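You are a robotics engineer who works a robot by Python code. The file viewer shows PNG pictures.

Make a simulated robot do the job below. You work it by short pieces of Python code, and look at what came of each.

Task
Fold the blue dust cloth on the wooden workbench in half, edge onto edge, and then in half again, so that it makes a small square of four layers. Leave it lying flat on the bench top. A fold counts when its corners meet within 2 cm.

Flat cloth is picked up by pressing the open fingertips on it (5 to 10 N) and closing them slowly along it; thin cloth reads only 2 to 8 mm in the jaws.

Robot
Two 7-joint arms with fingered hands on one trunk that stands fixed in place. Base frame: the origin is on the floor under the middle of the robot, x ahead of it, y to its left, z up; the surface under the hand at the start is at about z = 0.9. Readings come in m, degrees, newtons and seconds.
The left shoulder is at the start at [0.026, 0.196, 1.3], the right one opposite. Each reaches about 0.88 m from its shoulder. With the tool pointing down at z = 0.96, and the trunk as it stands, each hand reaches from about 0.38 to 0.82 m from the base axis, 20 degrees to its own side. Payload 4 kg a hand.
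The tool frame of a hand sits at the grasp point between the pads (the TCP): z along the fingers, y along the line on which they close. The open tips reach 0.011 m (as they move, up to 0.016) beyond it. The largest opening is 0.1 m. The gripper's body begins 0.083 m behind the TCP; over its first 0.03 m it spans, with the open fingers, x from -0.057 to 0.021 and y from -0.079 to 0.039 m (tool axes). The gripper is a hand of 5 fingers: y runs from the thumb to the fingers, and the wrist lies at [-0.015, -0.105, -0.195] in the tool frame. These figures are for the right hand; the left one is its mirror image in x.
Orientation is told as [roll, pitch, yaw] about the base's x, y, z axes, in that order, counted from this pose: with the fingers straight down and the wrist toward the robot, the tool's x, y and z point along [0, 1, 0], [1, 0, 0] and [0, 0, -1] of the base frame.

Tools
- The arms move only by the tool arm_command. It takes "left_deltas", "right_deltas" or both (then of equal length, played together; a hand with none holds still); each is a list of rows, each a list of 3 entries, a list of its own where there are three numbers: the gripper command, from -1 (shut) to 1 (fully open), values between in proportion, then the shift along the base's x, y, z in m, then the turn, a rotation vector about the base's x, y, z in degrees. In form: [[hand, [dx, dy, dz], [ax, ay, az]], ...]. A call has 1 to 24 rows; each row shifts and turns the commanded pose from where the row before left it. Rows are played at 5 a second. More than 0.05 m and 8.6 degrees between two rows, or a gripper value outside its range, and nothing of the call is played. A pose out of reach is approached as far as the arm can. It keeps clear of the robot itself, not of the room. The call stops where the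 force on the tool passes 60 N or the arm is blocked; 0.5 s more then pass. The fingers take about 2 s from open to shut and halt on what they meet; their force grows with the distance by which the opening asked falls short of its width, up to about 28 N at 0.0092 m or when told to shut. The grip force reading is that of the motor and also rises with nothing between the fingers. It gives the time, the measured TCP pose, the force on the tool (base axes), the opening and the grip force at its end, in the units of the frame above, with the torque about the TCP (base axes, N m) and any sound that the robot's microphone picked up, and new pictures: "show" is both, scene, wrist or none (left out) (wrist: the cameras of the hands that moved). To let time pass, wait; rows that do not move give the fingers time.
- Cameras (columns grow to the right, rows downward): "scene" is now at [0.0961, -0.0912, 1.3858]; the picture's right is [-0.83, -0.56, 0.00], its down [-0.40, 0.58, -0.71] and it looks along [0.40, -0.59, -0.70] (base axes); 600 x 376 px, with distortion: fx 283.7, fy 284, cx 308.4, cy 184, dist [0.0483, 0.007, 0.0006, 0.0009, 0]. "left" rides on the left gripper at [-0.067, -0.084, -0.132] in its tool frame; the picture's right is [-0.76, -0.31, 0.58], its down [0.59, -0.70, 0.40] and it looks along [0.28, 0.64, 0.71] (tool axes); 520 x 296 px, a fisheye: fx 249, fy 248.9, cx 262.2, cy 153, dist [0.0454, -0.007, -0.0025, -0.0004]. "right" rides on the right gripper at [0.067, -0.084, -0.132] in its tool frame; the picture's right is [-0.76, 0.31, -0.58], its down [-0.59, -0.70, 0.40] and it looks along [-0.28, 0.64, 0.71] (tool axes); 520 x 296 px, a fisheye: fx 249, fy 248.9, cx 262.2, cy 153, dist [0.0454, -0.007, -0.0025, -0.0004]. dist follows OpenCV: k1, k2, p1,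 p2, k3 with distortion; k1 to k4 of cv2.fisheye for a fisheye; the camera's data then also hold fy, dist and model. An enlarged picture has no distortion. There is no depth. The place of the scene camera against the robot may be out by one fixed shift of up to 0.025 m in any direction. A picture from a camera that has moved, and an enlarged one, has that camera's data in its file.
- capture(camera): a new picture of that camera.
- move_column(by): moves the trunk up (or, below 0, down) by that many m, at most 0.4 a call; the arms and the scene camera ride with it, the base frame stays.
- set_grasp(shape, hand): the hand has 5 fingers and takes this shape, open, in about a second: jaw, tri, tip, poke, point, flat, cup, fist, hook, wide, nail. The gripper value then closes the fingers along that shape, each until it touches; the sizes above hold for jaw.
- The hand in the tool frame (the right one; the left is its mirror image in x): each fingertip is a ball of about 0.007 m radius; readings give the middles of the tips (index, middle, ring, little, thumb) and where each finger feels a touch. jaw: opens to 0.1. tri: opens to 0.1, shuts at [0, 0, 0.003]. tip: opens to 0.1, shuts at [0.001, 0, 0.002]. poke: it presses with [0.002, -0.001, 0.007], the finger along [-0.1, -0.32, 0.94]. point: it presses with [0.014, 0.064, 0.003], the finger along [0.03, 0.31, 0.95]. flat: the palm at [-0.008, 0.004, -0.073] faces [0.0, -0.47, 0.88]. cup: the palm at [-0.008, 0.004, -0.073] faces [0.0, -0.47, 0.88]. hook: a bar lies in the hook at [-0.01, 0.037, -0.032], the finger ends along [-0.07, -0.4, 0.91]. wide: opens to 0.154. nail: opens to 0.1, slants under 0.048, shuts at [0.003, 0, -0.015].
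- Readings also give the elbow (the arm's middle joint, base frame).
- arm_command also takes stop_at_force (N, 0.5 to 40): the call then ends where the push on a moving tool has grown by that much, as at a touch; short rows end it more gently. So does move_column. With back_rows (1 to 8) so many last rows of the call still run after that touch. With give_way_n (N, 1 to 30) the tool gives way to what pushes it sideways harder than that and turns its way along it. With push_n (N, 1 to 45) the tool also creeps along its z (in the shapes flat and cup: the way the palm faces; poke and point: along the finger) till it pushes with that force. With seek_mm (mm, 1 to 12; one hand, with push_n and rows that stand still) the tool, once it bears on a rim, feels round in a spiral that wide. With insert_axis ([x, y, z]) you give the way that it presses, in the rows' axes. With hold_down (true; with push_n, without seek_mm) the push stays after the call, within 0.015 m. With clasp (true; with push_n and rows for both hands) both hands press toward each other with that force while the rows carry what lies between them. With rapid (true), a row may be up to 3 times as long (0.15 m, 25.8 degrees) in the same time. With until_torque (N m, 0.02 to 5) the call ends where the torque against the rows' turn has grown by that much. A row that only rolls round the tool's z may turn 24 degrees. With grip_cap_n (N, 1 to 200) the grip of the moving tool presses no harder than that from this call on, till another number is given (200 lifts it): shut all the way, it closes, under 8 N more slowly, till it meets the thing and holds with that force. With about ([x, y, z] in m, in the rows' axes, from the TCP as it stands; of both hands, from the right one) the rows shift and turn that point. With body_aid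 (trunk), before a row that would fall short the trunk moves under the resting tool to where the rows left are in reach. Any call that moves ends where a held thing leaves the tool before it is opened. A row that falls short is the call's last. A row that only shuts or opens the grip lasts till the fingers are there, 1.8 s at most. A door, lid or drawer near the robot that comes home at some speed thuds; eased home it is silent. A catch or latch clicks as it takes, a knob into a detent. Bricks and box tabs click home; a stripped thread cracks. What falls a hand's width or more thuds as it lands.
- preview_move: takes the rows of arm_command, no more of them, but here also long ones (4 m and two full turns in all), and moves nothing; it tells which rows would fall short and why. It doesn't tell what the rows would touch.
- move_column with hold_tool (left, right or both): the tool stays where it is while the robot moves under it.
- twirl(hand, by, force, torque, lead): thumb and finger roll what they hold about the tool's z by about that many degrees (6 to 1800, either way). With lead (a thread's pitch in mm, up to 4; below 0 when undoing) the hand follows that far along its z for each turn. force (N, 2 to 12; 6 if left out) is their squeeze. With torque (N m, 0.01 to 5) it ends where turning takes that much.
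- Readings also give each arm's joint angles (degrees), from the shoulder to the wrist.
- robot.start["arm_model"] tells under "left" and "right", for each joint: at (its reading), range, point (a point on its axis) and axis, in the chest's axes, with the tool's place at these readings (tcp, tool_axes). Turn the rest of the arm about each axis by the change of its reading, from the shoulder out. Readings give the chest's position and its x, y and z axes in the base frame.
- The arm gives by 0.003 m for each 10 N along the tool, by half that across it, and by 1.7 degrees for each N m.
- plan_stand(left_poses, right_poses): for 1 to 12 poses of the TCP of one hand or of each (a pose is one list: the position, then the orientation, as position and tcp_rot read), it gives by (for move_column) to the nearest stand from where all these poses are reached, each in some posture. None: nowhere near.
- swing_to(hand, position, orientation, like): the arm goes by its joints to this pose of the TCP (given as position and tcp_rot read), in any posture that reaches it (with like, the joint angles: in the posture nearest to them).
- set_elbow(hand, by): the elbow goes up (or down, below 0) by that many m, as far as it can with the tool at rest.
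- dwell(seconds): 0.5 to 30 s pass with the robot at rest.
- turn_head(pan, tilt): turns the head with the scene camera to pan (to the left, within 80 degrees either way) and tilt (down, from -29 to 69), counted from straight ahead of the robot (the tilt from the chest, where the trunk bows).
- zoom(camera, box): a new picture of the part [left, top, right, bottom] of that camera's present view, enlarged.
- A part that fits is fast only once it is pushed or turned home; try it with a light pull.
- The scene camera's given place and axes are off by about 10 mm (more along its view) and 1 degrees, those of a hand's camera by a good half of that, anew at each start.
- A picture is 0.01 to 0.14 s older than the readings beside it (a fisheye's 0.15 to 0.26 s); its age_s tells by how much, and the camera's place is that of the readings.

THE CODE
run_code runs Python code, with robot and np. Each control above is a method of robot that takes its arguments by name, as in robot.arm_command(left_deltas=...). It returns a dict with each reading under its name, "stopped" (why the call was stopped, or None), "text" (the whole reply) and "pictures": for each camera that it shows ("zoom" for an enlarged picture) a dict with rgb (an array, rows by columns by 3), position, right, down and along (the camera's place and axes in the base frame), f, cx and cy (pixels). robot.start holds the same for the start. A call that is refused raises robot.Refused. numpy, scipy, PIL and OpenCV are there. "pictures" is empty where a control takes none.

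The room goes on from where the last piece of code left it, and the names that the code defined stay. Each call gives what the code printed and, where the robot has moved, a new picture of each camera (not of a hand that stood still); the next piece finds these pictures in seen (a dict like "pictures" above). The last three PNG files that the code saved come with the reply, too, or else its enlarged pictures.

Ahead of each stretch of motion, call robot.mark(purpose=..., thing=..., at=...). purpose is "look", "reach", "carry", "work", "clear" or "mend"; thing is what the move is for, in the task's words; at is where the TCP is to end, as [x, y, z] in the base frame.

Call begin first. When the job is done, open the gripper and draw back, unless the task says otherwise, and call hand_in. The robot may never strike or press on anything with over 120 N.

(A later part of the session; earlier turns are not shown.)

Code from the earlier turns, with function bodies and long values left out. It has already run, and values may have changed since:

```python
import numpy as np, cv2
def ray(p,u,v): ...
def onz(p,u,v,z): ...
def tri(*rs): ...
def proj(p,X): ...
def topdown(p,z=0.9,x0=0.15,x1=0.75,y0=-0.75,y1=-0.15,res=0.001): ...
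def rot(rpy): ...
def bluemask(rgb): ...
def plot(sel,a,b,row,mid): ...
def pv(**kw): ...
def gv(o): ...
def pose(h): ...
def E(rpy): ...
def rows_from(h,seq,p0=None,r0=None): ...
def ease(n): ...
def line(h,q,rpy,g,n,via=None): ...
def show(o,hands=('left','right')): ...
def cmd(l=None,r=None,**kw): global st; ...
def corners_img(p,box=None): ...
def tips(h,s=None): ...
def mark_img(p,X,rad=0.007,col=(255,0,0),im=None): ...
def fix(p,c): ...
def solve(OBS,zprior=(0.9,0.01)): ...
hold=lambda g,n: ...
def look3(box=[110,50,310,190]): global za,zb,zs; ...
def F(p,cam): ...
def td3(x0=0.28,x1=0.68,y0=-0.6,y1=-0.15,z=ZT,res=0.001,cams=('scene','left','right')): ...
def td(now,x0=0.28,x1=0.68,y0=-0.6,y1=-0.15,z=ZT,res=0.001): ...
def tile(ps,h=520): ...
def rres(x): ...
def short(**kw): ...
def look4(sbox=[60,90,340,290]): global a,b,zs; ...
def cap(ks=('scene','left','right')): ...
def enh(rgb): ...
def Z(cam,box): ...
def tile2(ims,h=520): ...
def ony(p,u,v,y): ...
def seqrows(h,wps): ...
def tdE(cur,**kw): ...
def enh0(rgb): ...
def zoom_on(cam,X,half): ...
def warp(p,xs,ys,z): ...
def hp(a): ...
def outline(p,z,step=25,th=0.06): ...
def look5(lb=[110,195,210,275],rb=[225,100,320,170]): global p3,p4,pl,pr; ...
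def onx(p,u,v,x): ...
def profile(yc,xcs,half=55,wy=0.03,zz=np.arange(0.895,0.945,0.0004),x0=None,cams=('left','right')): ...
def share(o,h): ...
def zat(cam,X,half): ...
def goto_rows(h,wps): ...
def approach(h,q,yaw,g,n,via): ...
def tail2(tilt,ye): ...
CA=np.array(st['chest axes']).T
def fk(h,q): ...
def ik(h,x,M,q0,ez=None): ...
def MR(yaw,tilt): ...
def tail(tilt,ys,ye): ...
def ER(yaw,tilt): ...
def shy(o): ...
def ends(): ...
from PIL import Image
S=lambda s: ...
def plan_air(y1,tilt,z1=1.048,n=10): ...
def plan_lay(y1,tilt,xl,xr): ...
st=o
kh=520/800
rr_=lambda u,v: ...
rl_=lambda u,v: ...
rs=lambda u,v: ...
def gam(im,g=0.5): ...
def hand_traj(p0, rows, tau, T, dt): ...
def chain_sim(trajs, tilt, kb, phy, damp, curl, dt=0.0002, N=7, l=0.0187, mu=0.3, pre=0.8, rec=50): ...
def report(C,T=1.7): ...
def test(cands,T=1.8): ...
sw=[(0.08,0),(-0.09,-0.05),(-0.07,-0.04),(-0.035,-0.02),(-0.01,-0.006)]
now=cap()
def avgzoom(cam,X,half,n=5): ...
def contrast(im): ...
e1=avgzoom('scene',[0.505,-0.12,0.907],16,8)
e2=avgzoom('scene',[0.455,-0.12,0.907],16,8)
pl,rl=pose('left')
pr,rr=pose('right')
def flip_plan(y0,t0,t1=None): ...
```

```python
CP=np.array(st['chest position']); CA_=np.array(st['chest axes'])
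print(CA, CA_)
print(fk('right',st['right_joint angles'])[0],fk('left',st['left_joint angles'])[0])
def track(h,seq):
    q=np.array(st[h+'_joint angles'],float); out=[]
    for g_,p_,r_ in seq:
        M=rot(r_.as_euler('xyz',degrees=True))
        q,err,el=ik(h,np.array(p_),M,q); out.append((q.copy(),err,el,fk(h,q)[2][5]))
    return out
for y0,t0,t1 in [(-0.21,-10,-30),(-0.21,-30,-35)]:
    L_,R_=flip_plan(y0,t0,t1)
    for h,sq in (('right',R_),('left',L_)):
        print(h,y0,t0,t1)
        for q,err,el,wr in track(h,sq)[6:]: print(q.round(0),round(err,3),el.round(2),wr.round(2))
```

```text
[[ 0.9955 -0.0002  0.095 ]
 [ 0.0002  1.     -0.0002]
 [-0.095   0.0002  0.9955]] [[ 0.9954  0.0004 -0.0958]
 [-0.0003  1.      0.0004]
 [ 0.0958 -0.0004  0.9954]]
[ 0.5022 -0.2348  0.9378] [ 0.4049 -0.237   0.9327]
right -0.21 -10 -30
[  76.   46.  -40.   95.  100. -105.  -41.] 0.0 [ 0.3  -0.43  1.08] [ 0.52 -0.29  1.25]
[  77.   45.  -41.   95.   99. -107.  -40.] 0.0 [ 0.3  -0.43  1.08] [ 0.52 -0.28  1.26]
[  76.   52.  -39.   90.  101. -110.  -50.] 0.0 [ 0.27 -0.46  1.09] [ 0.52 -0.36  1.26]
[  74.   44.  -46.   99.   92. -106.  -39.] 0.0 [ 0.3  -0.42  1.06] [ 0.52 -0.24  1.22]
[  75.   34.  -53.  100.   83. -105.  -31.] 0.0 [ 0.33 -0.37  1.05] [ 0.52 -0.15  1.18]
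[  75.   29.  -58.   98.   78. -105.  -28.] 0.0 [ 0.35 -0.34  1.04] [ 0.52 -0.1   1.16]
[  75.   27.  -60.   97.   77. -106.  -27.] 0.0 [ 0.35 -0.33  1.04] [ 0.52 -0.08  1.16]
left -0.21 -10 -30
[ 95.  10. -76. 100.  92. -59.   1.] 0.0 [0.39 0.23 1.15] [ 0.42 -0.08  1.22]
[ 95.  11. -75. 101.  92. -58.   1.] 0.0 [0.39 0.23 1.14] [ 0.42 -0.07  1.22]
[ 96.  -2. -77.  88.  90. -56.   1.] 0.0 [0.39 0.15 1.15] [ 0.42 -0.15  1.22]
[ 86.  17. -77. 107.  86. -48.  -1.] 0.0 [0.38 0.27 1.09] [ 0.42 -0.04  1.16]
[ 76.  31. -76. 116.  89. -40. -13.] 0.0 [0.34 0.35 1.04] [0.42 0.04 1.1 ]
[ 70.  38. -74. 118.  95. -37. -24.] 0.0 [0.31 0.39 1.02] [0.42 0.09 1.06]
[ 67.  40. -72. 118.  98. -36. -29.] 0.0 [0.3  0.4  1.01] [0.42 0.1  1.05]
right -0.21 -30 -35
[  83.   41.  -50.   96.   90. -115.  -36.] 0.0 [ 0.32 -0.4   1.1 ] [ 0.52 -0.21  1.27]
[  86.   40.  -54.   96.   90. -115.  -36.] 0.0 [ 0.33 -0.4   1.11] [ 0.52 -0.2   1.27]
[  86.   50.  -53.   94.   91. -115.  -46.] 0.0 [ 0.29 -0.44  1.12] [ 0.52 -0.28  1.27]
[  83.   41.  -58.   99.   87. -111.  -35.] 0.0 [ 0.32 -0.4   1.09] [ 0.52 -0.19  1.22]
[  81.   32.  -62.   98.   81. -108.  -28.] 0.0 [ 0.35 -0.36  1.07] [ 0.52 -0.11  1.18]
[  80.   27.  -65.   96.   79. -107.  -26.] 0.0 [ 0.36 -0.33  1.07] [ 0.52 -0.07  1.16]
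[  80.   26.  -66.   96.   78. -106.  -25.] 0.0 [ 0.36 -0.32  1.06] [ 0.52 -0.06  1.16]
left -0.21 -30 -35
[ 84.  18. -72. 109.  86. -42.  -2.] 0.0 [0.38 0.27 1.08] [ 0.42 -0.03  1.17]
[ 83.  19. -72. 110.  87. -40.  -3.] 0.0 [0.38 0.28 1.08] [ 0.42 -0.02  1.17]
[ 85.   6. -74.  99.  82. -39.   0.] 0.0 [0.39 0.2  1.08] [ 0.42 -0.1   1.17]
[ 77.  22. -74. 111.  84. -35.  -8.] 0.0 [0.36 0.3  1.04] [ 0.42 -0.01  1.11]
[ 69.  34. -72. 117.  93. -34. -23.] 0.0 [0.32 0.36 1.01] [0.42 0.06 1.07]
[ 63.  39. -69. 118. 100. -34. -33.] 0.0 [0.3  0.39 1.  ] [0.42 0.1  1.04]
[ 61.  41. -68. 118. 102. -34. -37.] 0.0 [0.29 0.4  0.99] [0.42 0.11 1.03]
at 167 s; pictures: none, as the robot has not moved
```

```python
print('stamp',onz(F(now['scene'],'scene'),105,160,0.9))
pl,rl=pose('left'); pr,rr=pose('right')
n=10; y0=-0.21; T0=-15
L_=[];R_=[]
for i in range(n):
    s=S((i+1)/n); t=33+(T0-33)*s
    L_.append((-1,[pl[0]+0.001*s,pl[1]+(y0-0.0005-pl[1])*s,pl[2]+(1.051-pl[2])*s],ER(-90,t)))
    R_.append((-1,[pr[0],pr[1]+(y0+0.0005-pr[1])*s,pr[2]+(1.051-pr[2])*s],ER(90,t)))
robot.mark(purpose='mend',thing='blue dust cloth (far corners 3 cm apart: lift it to lay it the other way round)',at=[0.405,-0.21,1.051])
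o=cmd(rows_from('left',L_),rows_from('right',R_))
now=cap()
zs=zoom_on('scene',[0.43,-0.21,0.97],75)
zr=zoom_on('right',[0.46,-0.21,0.93],90)
zl=zoom_on('left',[0.45,-0.21,0.94],90)
Image.fromarray(tile2([zs['rgb']],h=800)).save('a.png')
Image.fromarray(tile2([enh(zr['rgb']),enh(zl['rgb'])],h=800)).save('b.png')
```

```text
stamp [0.6453 0.1363 0.9   ]
t 169.0 stopped None
left [0.4049, -0.2105, 1.0553] [-0.1, -15.3, -89.7] F [1.1, 0.4, -0.4] gap 0.0054 grip 13.5 q [94.3, 14.0, -75.6, 103.9, 92.1, -51.6, 0.2] elb [0.3894, 0.2498, 1.1344]
right [0.5027, -0.2093, 1.0503] [-0.4, 14.9, 89.8] F [-1.8, 0.7, -0.2] gap 0.0061 grip 14.3 q [83.6, 46.6, -50.1, 95.6, 99.8, -105.0, -39.3] elb [0.3008, -0.4331, 1.1043]
at 170 s; pictures: scene, right, left, a.png, b.png
```

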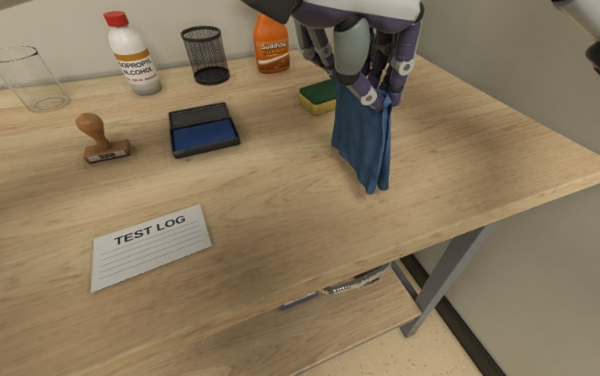

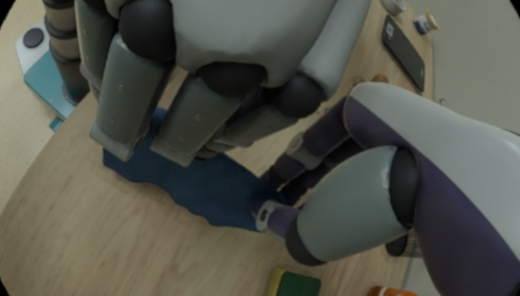

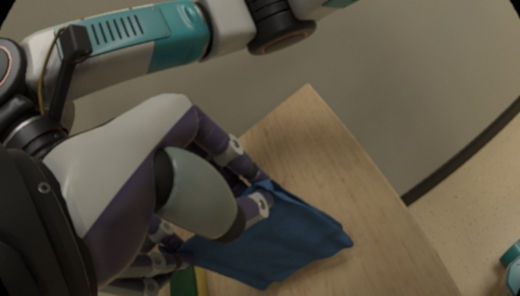

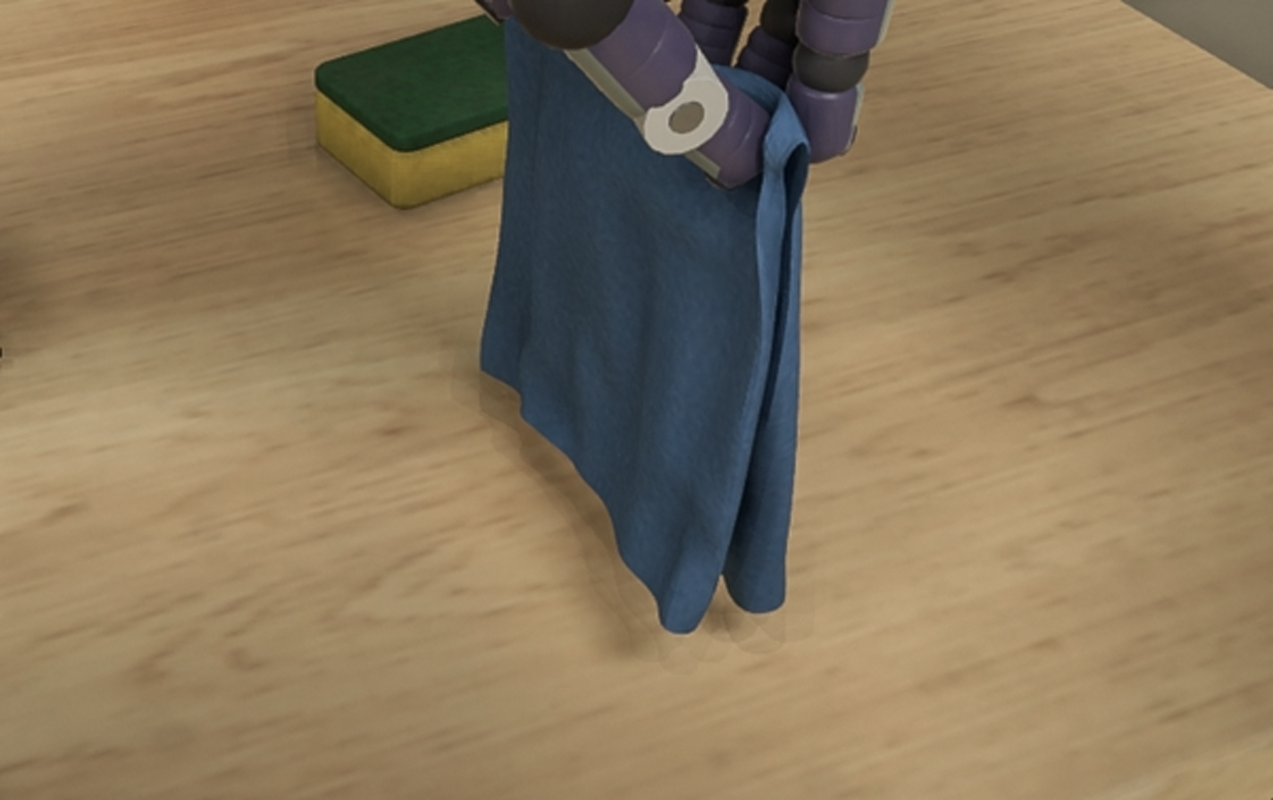

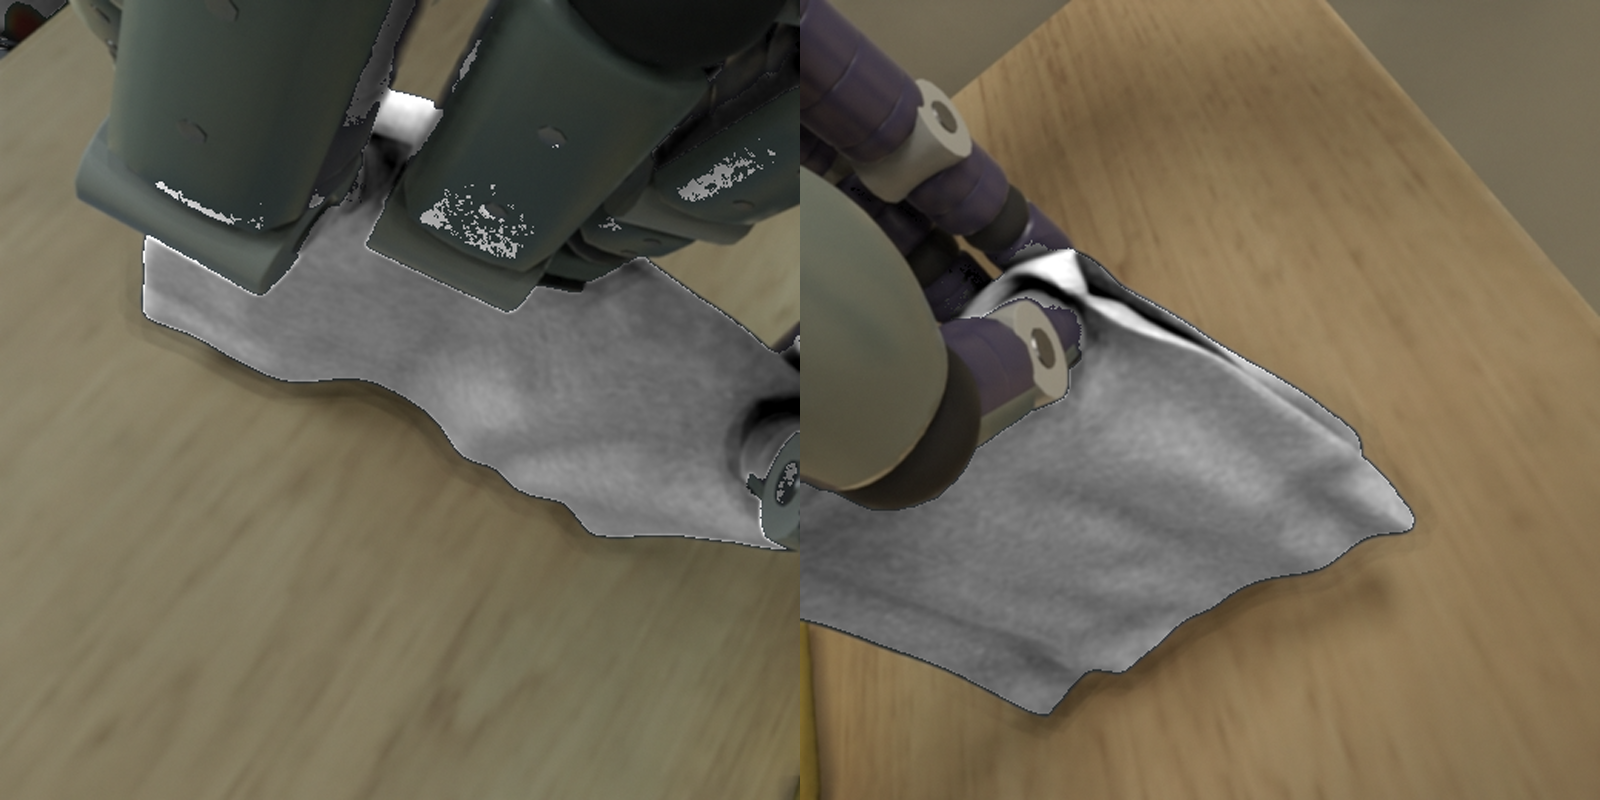

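```python
sw2=[(-0.08,0,0),(0.09,-0.05,-5),(0.07,-0.04,-5),(0.035,-0.02,-3),(0.01,-0.009,-2)]
rL=[[-1,[0,a,b-(0.001 if i>0 else 0)],[c,0,0]] for i,(a,b,c) in enumerate(sw2)]
rR=[[-1,[0,a,b],[c,0,0]] for a,b,c in sw2]
pv=robot.preview_move(left_deltas=rL,right_deltas=rR)['text']; print(pv)
if 'every row is in reach' in pv:
    robot.mark(purpose='work',thing='blue dust cloth (second fold: swing the two halves flat onto the bench)',at=[0.405,-0.085,0.932])
    o=cmd(rL,rR,rapid=True)
    now=cap()
    zs=zoom_on('scene',[0.45,-0.15,0.91],70)
    zr=zoom_on('right',[0.47,-0.17,0.905],90)
    zl=zoom_on('left',[0.45,-0.15,0.91],90)
    Image.fromarray(tile2([zs['rgb']],h=800)).save('a.png')
    Image.fromarray(tile2([enh(zr['rgb']),enh(zl['rgb'])],h=800)).save('b.png')
```

```text
every row is in reach
left fingertips at the last pose, as now bent (base frame): [[0.399, -0.094, 0.935], [0.416, -0.092, 0.934], [0.433, -0.087, 0.933], [0.447, -0.082, 0.945], [0.404, -0.08, 0.929]]
right fingertips at the last pose, as now bent (base frame): [[0.496, -0.077, 0.924], [0.513, -0.079, 0.925], [0.529, -0.081, 0.929], [0.544, -0.073, 0.939], [0.501, -0.088, 0.933]]
t 175.0 stopped None
left [0.4066, -0.0852, 0.9293] [-0.1, -29.9, -90.0] F [0.1, -0.3, -0.1] gap 0.0063 grip 13.6 q [68.8, 40.7, -74.9, 117.5, 99.6, -33.8, -31.1] elb [0.3004, 0.3976, 1.0184]
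right [0.5025, -0.0824, 0.9307] [0.1, 29.9, 90.2] F [0.0, 0.0, 0.0] gap 0.0061 grip 13.7 q [81.2, 29.0, -68.2, 96.7, 82.1, -99.5, -25.7] elb [0.3556, -0.3368, 1.0721]
at 175 s; pictures: scene, right, left, a.png, b.png
```

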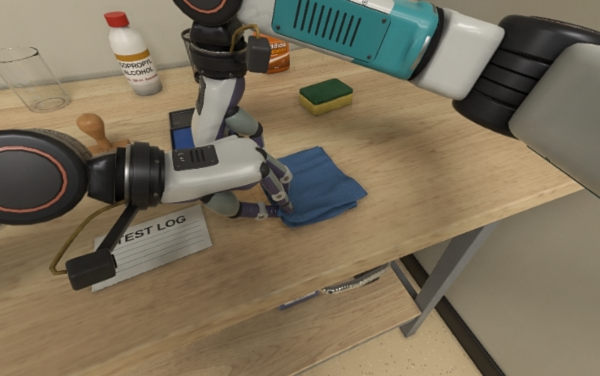

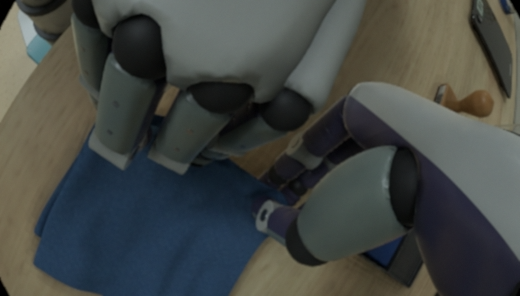

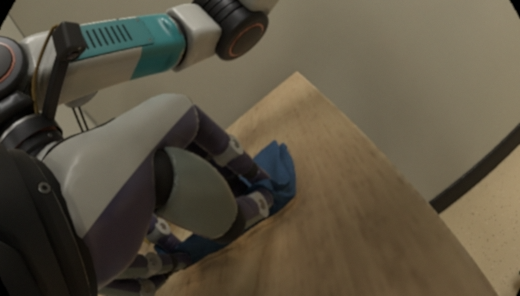

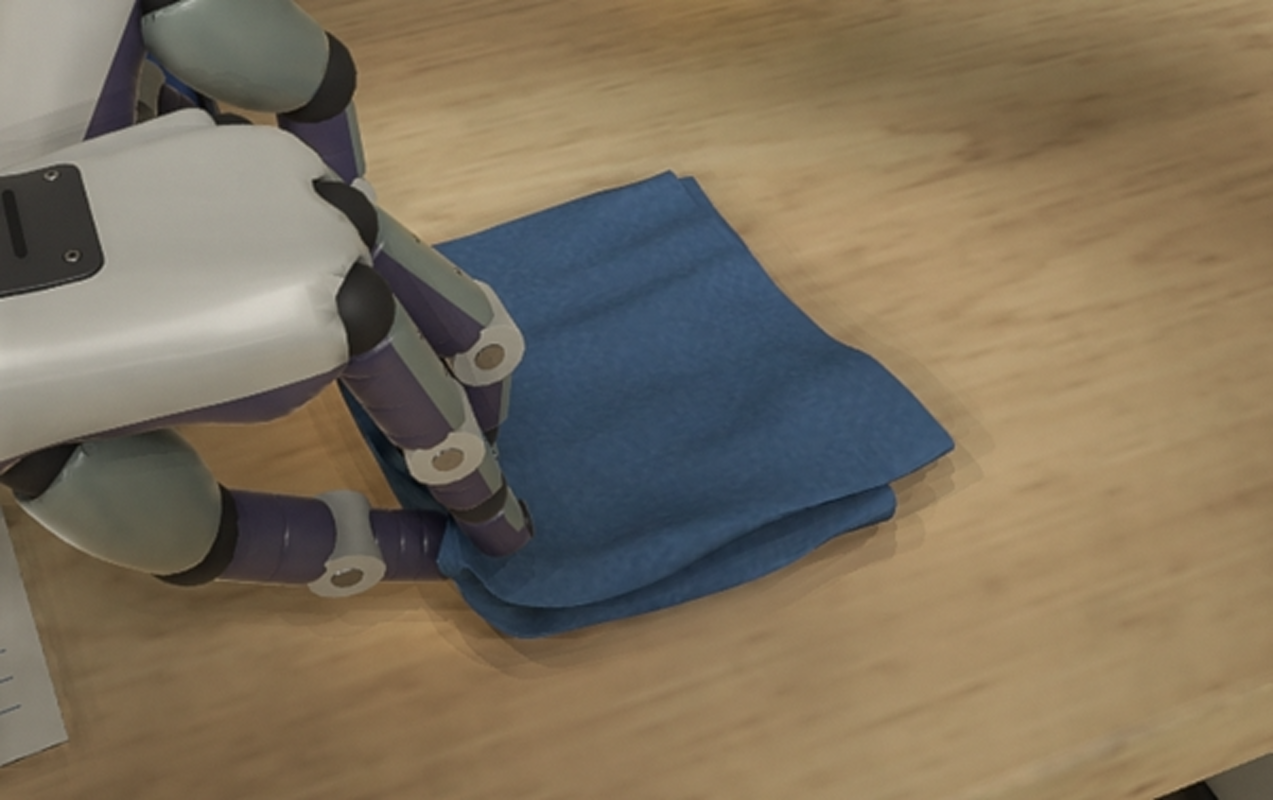

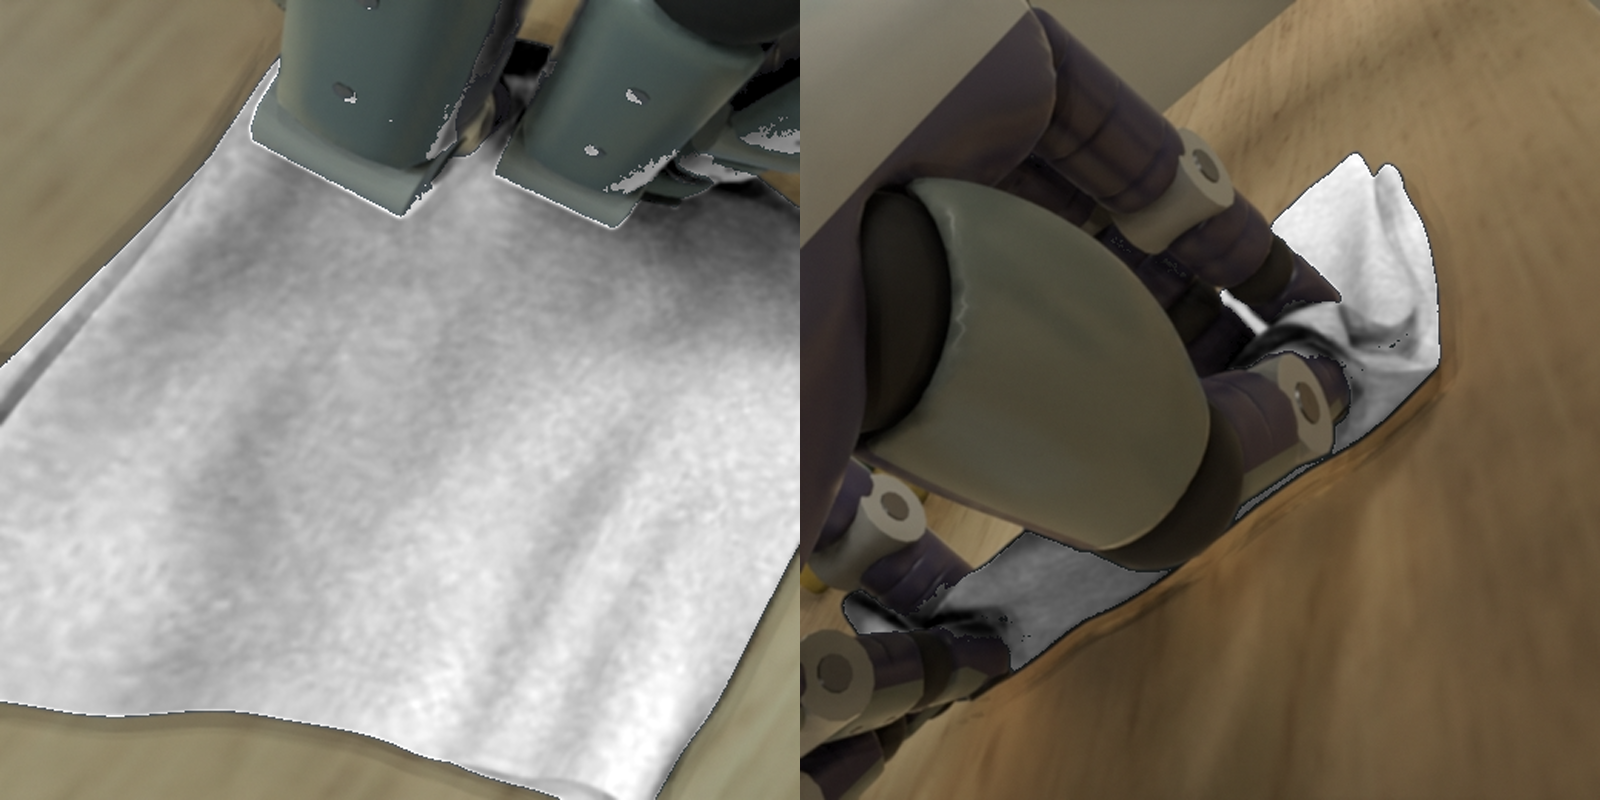

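```python
k8=zs['rgb'].shape[0]/800
for nm,(u,v),zz_ in [('B',(670,171),(0.911,0.915)),('C',(693,178),(0.907,0.911)),('top near',(955,446),(0.906,0.911)),('low near',(894,512),(0.903,0.906))]:
    print(nm,[onz(zs,u*k8,v*k8,z) for z in zz_])
e1=avgzoom('scene',[0.52,-0.20,0.907],18,6)
e2=avgzoom('scene',[0.405,-0.19,0.907],24,6)
e3=avgzoom('right',[0.515,-0.19,0.907],40,5)
e4=avgzoom('right',[0.40,-0.19,0.907],40,5)
Image.fromarray(tile2([contrast(e1['rgb']),contrast(e2['rgb'])],h=600)).save('a.png')
Image.fromarray(tile2([gam(e3['rgb'],0.55),gam(e4['rgb'],0.55)],h=800)).save('b.png')
```

```text
B [array([ 0.5331, -0.195 ,  0.911 ]), array([ 0.5284, -0.1929,  0.915 ])]
C [array([ 0.5321, -0.2021,  0.907 ]), array([ 0.5274, -0.2   ,  0.911 ])]
top near [array([ 0.4081, -0.2191,  0.906 ]), array([ 0.4044, -0.2161,  0.911 ])]
low near [array([ 0.397 , -0.1958,  0.903 ]), array([ 0.3949, -0.1943,  0.906 ])]
at 175 s; pictures: a.png, b.png
```

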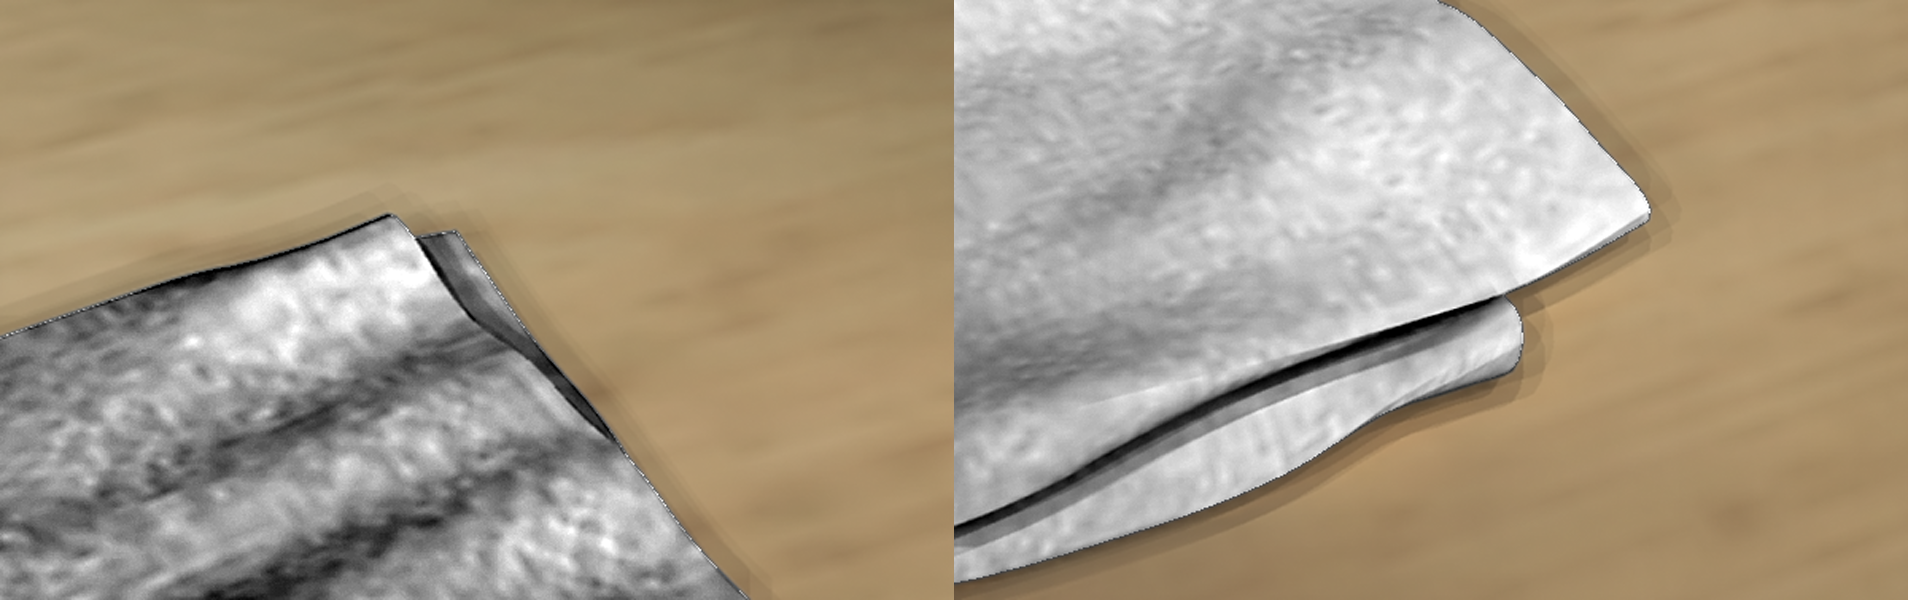

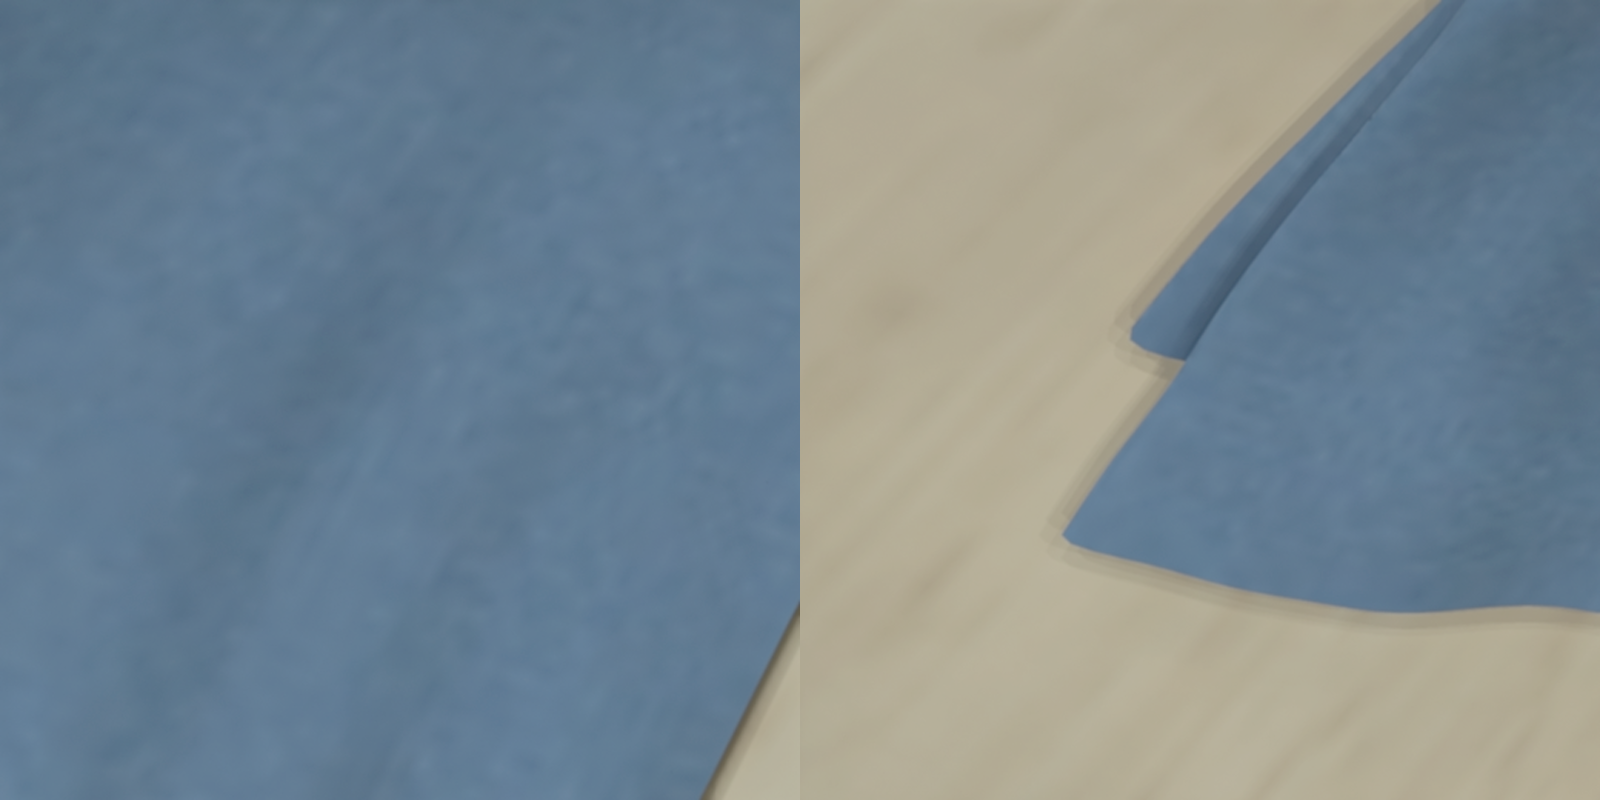

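```python
def near_meas(tag=''):
    e=avgzoom('scene',[0.45,-0.15,0.907],60,3); return e
steps=[(0.006,-0.0015,-2),(0.007,-0.002,-2),(0.006,-0.001,-1),(0.003,0,0)]
rL=[[-1,[0,a,b*0.8],[c,0,0]] for a,b,c in steps]
rR=[[-1,[0,a*0.8,b*1.1],[c,0,0]] for a,b,c in steps]
print(robot.preview_move(left_deltas=rL,right_deltas=rR)['text'])
zs_prev=zs
robot.mark(purpose='work',thing='blue dust cloth (second fold: lay the crease down)',at=[0.406,-0.063,0.926])
o=cmd(rL,rR)
now=cap()
zs=zoom_on('scene',[0.45,-0.15,0.91],70)
e4b=avgzoom('right',[0.40,-0.175,0.907],40,3)
Image.fromarray(tile2([zs['rgb']],h=800)).save('a.png')
Image.fromarray(tile2([gam(e4b['rgb'],0.55)],h=800)).save('b.png')
```

```text
every row is in reach
left fingertips at the last pose, as now bent (base frame): [[0.399, -0.071, 0.932], [0.416, -0.07, 0.931], [0.433, -0.064, 0.93], [0.447, -0.058, 0.941], [0.404, -0.058, 0.925]]
right fingertips at the last pose, as now bent (base frame): [[0.497, -0.06, 0.918], [0.513, -0.062, 0.92], [0.529, -0.064, 0.923], [0.544, -0.055, 0.933], [0.501, -0.071, 0.928]]
t 176.2 stopped None
left [0.4039, -0.0613, 0.9293] [0.2, -35.3, -90.0] F [2.2, 0.3, -0.3] gap 0.0063 grip 14.5 q [61.6, 45.1, -69.3, 118.6, 108.6, -32.9, -43.6] elb [0.2733, 0.4173, 1.0039]
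right [0.5007, -0.0688, 0.925] [0.1, 35.1, 90.0] F [-2.3, 0.7, -0.2] gap 0.0061 grip 14.0 q [82.5, 24.7, -71.2, 94.8, 79.9, -102.2, -23.2] elb [0.3659, -0.3141, 1.0749]
at 176 s; pictures: scene, right, left, a.png, b.png
```

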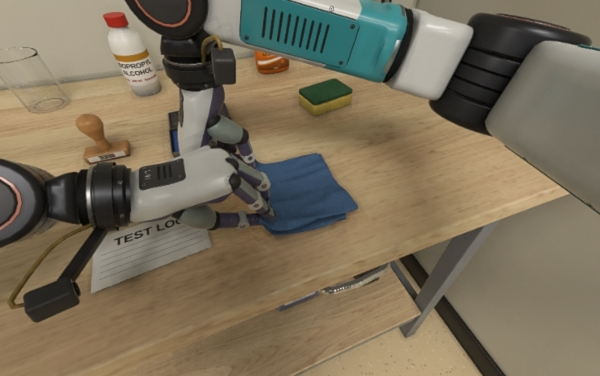

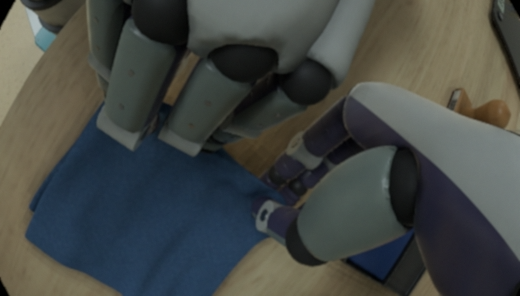

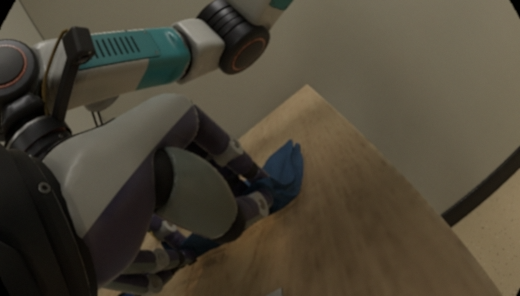

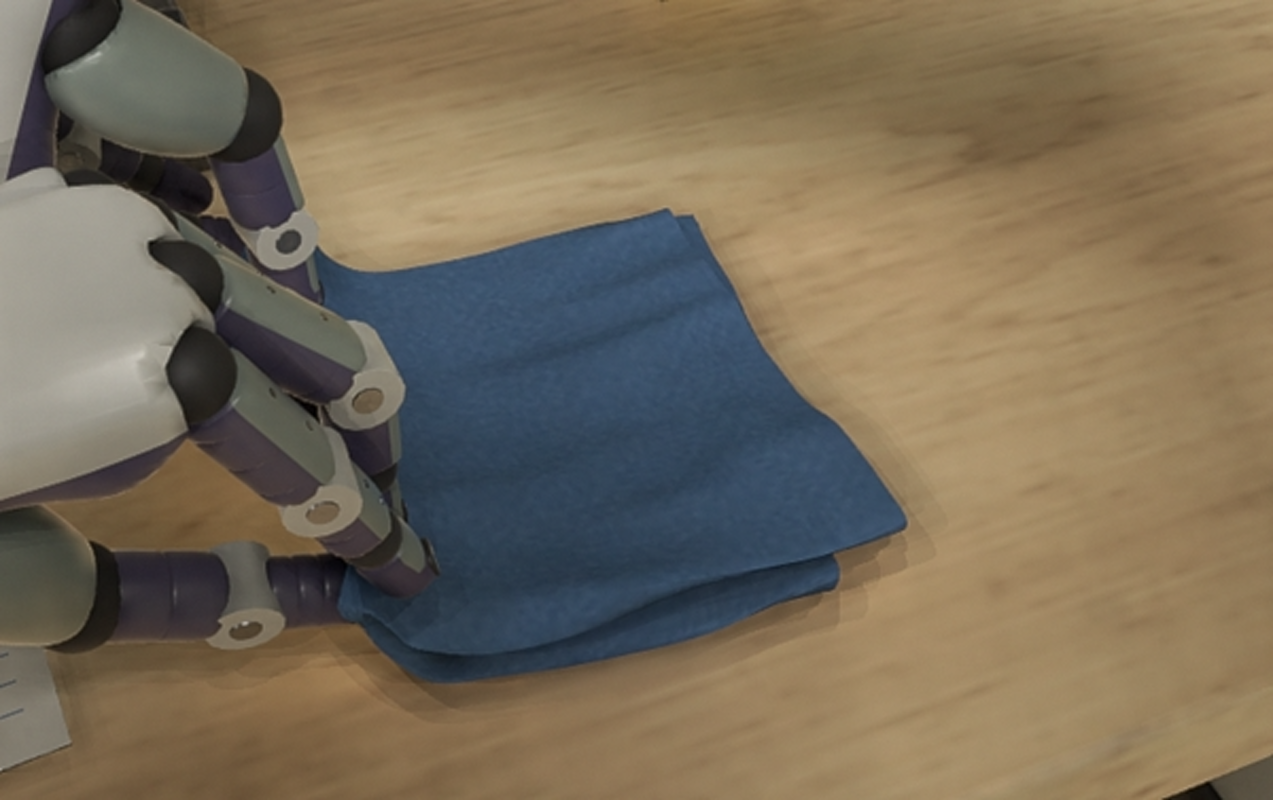

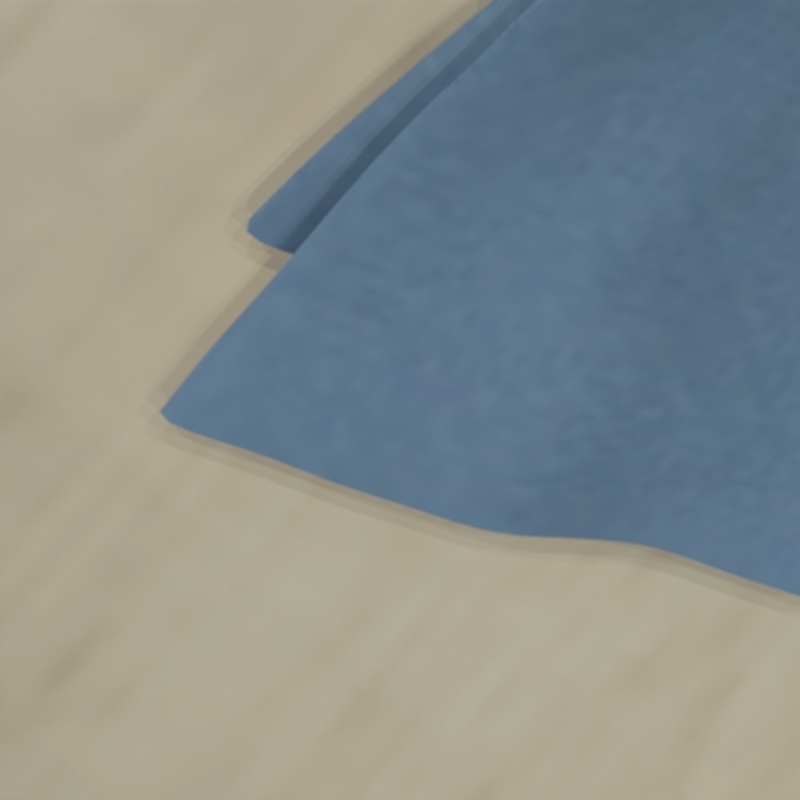

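```python
k8=zs['rgb'].shape[0]/800
tn,r1=tri(ray(zs,906*k8,524*k8),ray(e4b,163*kh,413*kh)); bn,r2=tri(ray(zs,837*k8,582*k8),ray(e4b,248*kh,228*kh))
print(tn,r1,bn,r2,np.linalg.norm(tn-bn))
for nm,(u,v),zz_ in [('B',(668,209),(0.911,0.915)),('C',(693,216),(0.907,0.911)),('knee',(440,681),(0.904,))]:
    print(nm,[onz(zs,u*k8,v*k8,z) for z in zz_])
print(tips('left'),tips('right'))
e5=avgzoom('right',[0.41,-0.13,0.91],60,4)
e6=avgzoom('scene',[0.395,-0.12,0.91],40,4)
Image.fromarray(tile2([contrast(e5['rgb']),contrast(e6['rgb'])],h=720)).save('a.png')
```

```text
[ 0.3812 -0.1869  0.9204] [0.0002583761087327513, 0.00025837610873279864] [ 0.3746 -0.1664  0.9175] [0.0003142277965879499, 0.0003142277965879476] 0.0217234824410753
B [array([ 0.5181, -0.187 ,  0.911 ]), array([ 0.5135, -0.185 ,  0.915 ])]
C [array([ 0.5168, -0.1944,  0.907 ]), array([ 0.5123, -0.1923,  0.911 ])]
knee [array([ 0.3928, -0.0772,  0.904 ])]
[[ 0.3983 -0.0726  0.9329]
 [ 0.4145 -0.0708  0.9317]
 [ 0.4325 -0.0654  0.9325]
 [ 0.4456 -0.059   0.9423]
 [ 0.4027 -0.0584  0.9261]] [[ 0.4959 -0.062   0.9168]
 [ 0.5118 -0.0638  0.9178]
 [ 0.5286 -0.0666  0.9228]
 [ 0.5429 -0.0568  0.9313]
 [ 0.5    -0.0721  0.9269]]
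at 176 s; pictures: a.png
```

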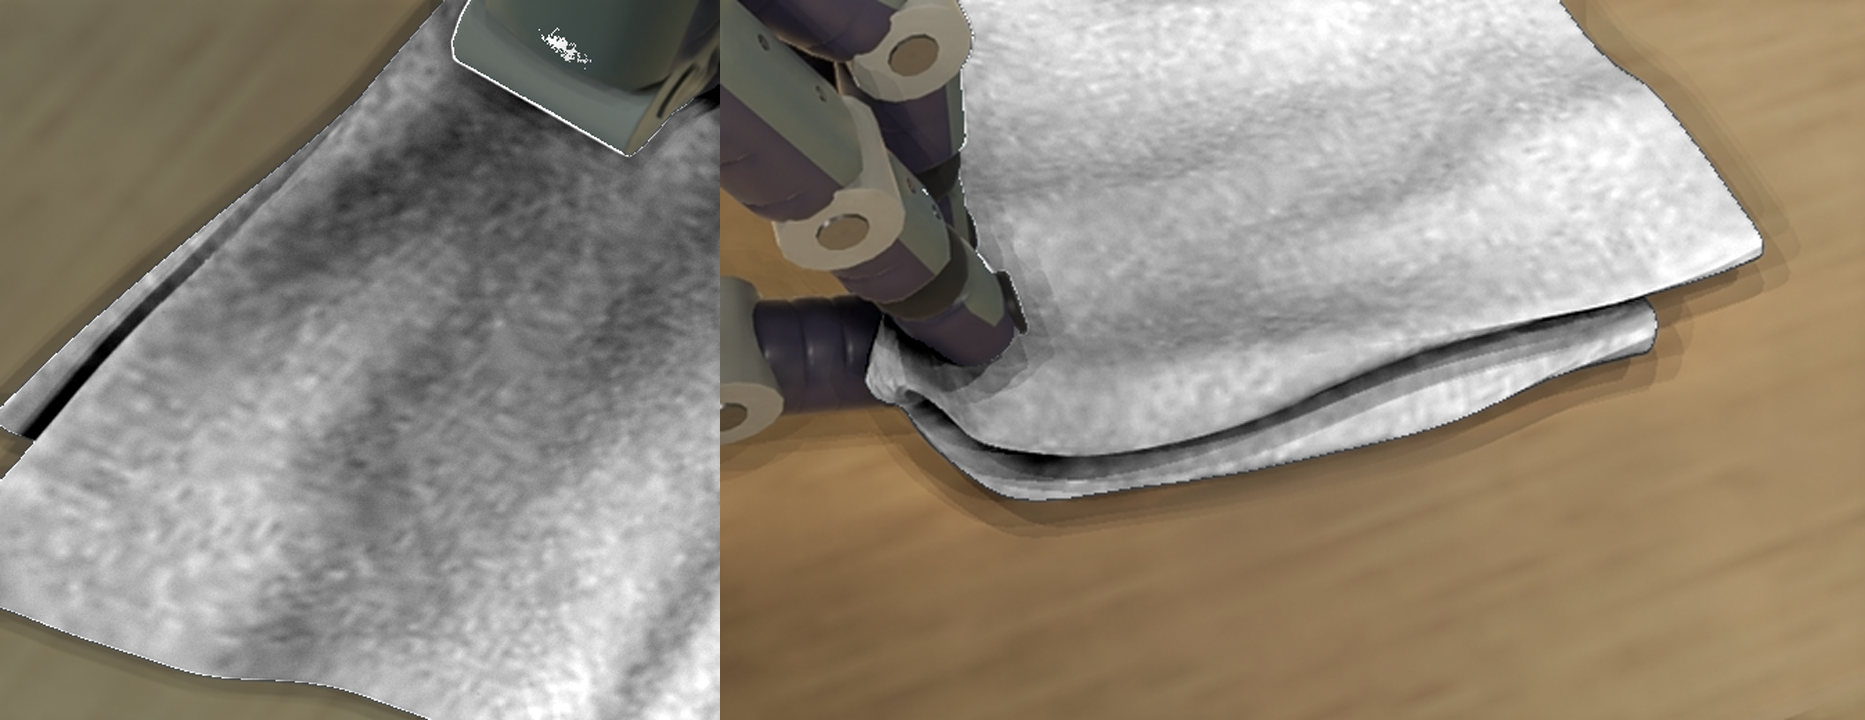

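```python
steps=[(0.018,0,0,0),(0.027,0.004,0.003,4),(0.032,0.007,0.007,6),(0.032,0.008,0.011,7),(0.032,0.005,0.012,7),(0.032,0.002,0.008,6)]
rL=[[gv(g_),[0,a,b],[c,0,0]] for g_,a,b,c in steps]
rR=[[gv(g_),[0.001,a*1.15,b*1.05],[c,0,0]] for g_,a,b,c in steps]
pv=robot.preview_move(left_deltas=rL,right_deltas=rR)['text']; print(pv)
robot.mark(purpose='clear',thing='blue dust cloth (let go of the crease)',at=[0.405,-0.036,0.968])
o=cmd(rL,rR)
now=cap()
zs=zoom_on('scene',[0.45,-0.12,0.91],70)
zr=zoom_on('right',[0.46,-0.11,0.91],110)
zl=zoom_on('left',[0.45,-0.09,0.91],110)
Image.fromarray(tile2([zs['rgb']],h=800)).save('a.png')
Image.fromarray(tile2([gam(zr['rgb'],0.6),gam(zl['rgb'],0.6)],h=800)).save('b.png')
```

```text
every row is in reach
left fingertips at the last pose, as now bent (base frame): [[0.399, -0.046, 0.967], [0.416, -0.044, 0.967], [0.433, -0.039, 0.97], [0.447, -0.039, 0.982], [0.404, -0.031, 0.968]]
right fingertips at the last pose, as now bent (base frame): [[0.503, -0.027, 0.966], [0.519, -0.029, 0.966], [0.535, -0.033, 0.968], [0.55, -0.03, 0.981], [0.507, -0.041, 0.969]]
t 179.1 stopped None
left [0.4051, -0.0345, 0.9698] [0.0, -5.0, -89.9] F [-0.4, -0.5, -0.7] gap 0.0327 grip 0.0 q [88.1, 39.2, -78.6, 119.2, 96.5, -57.5, -12.5] elb [0.3318, 0.3902, 1.1085]
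right [0.5088, -0.0354, 0.9687] [-0.2, 4.9, 89.8] F [-0.7, -1.0, 0.3] gap 0.0278 grip 0.0 q [75.6, 31.9, -56.6, 97.7, 91.4, -85.9, -29.3] elb [0.343, -0.3564, 1.0494]
at 179 s; pictures: scene, right, left, a.png, b.png
```

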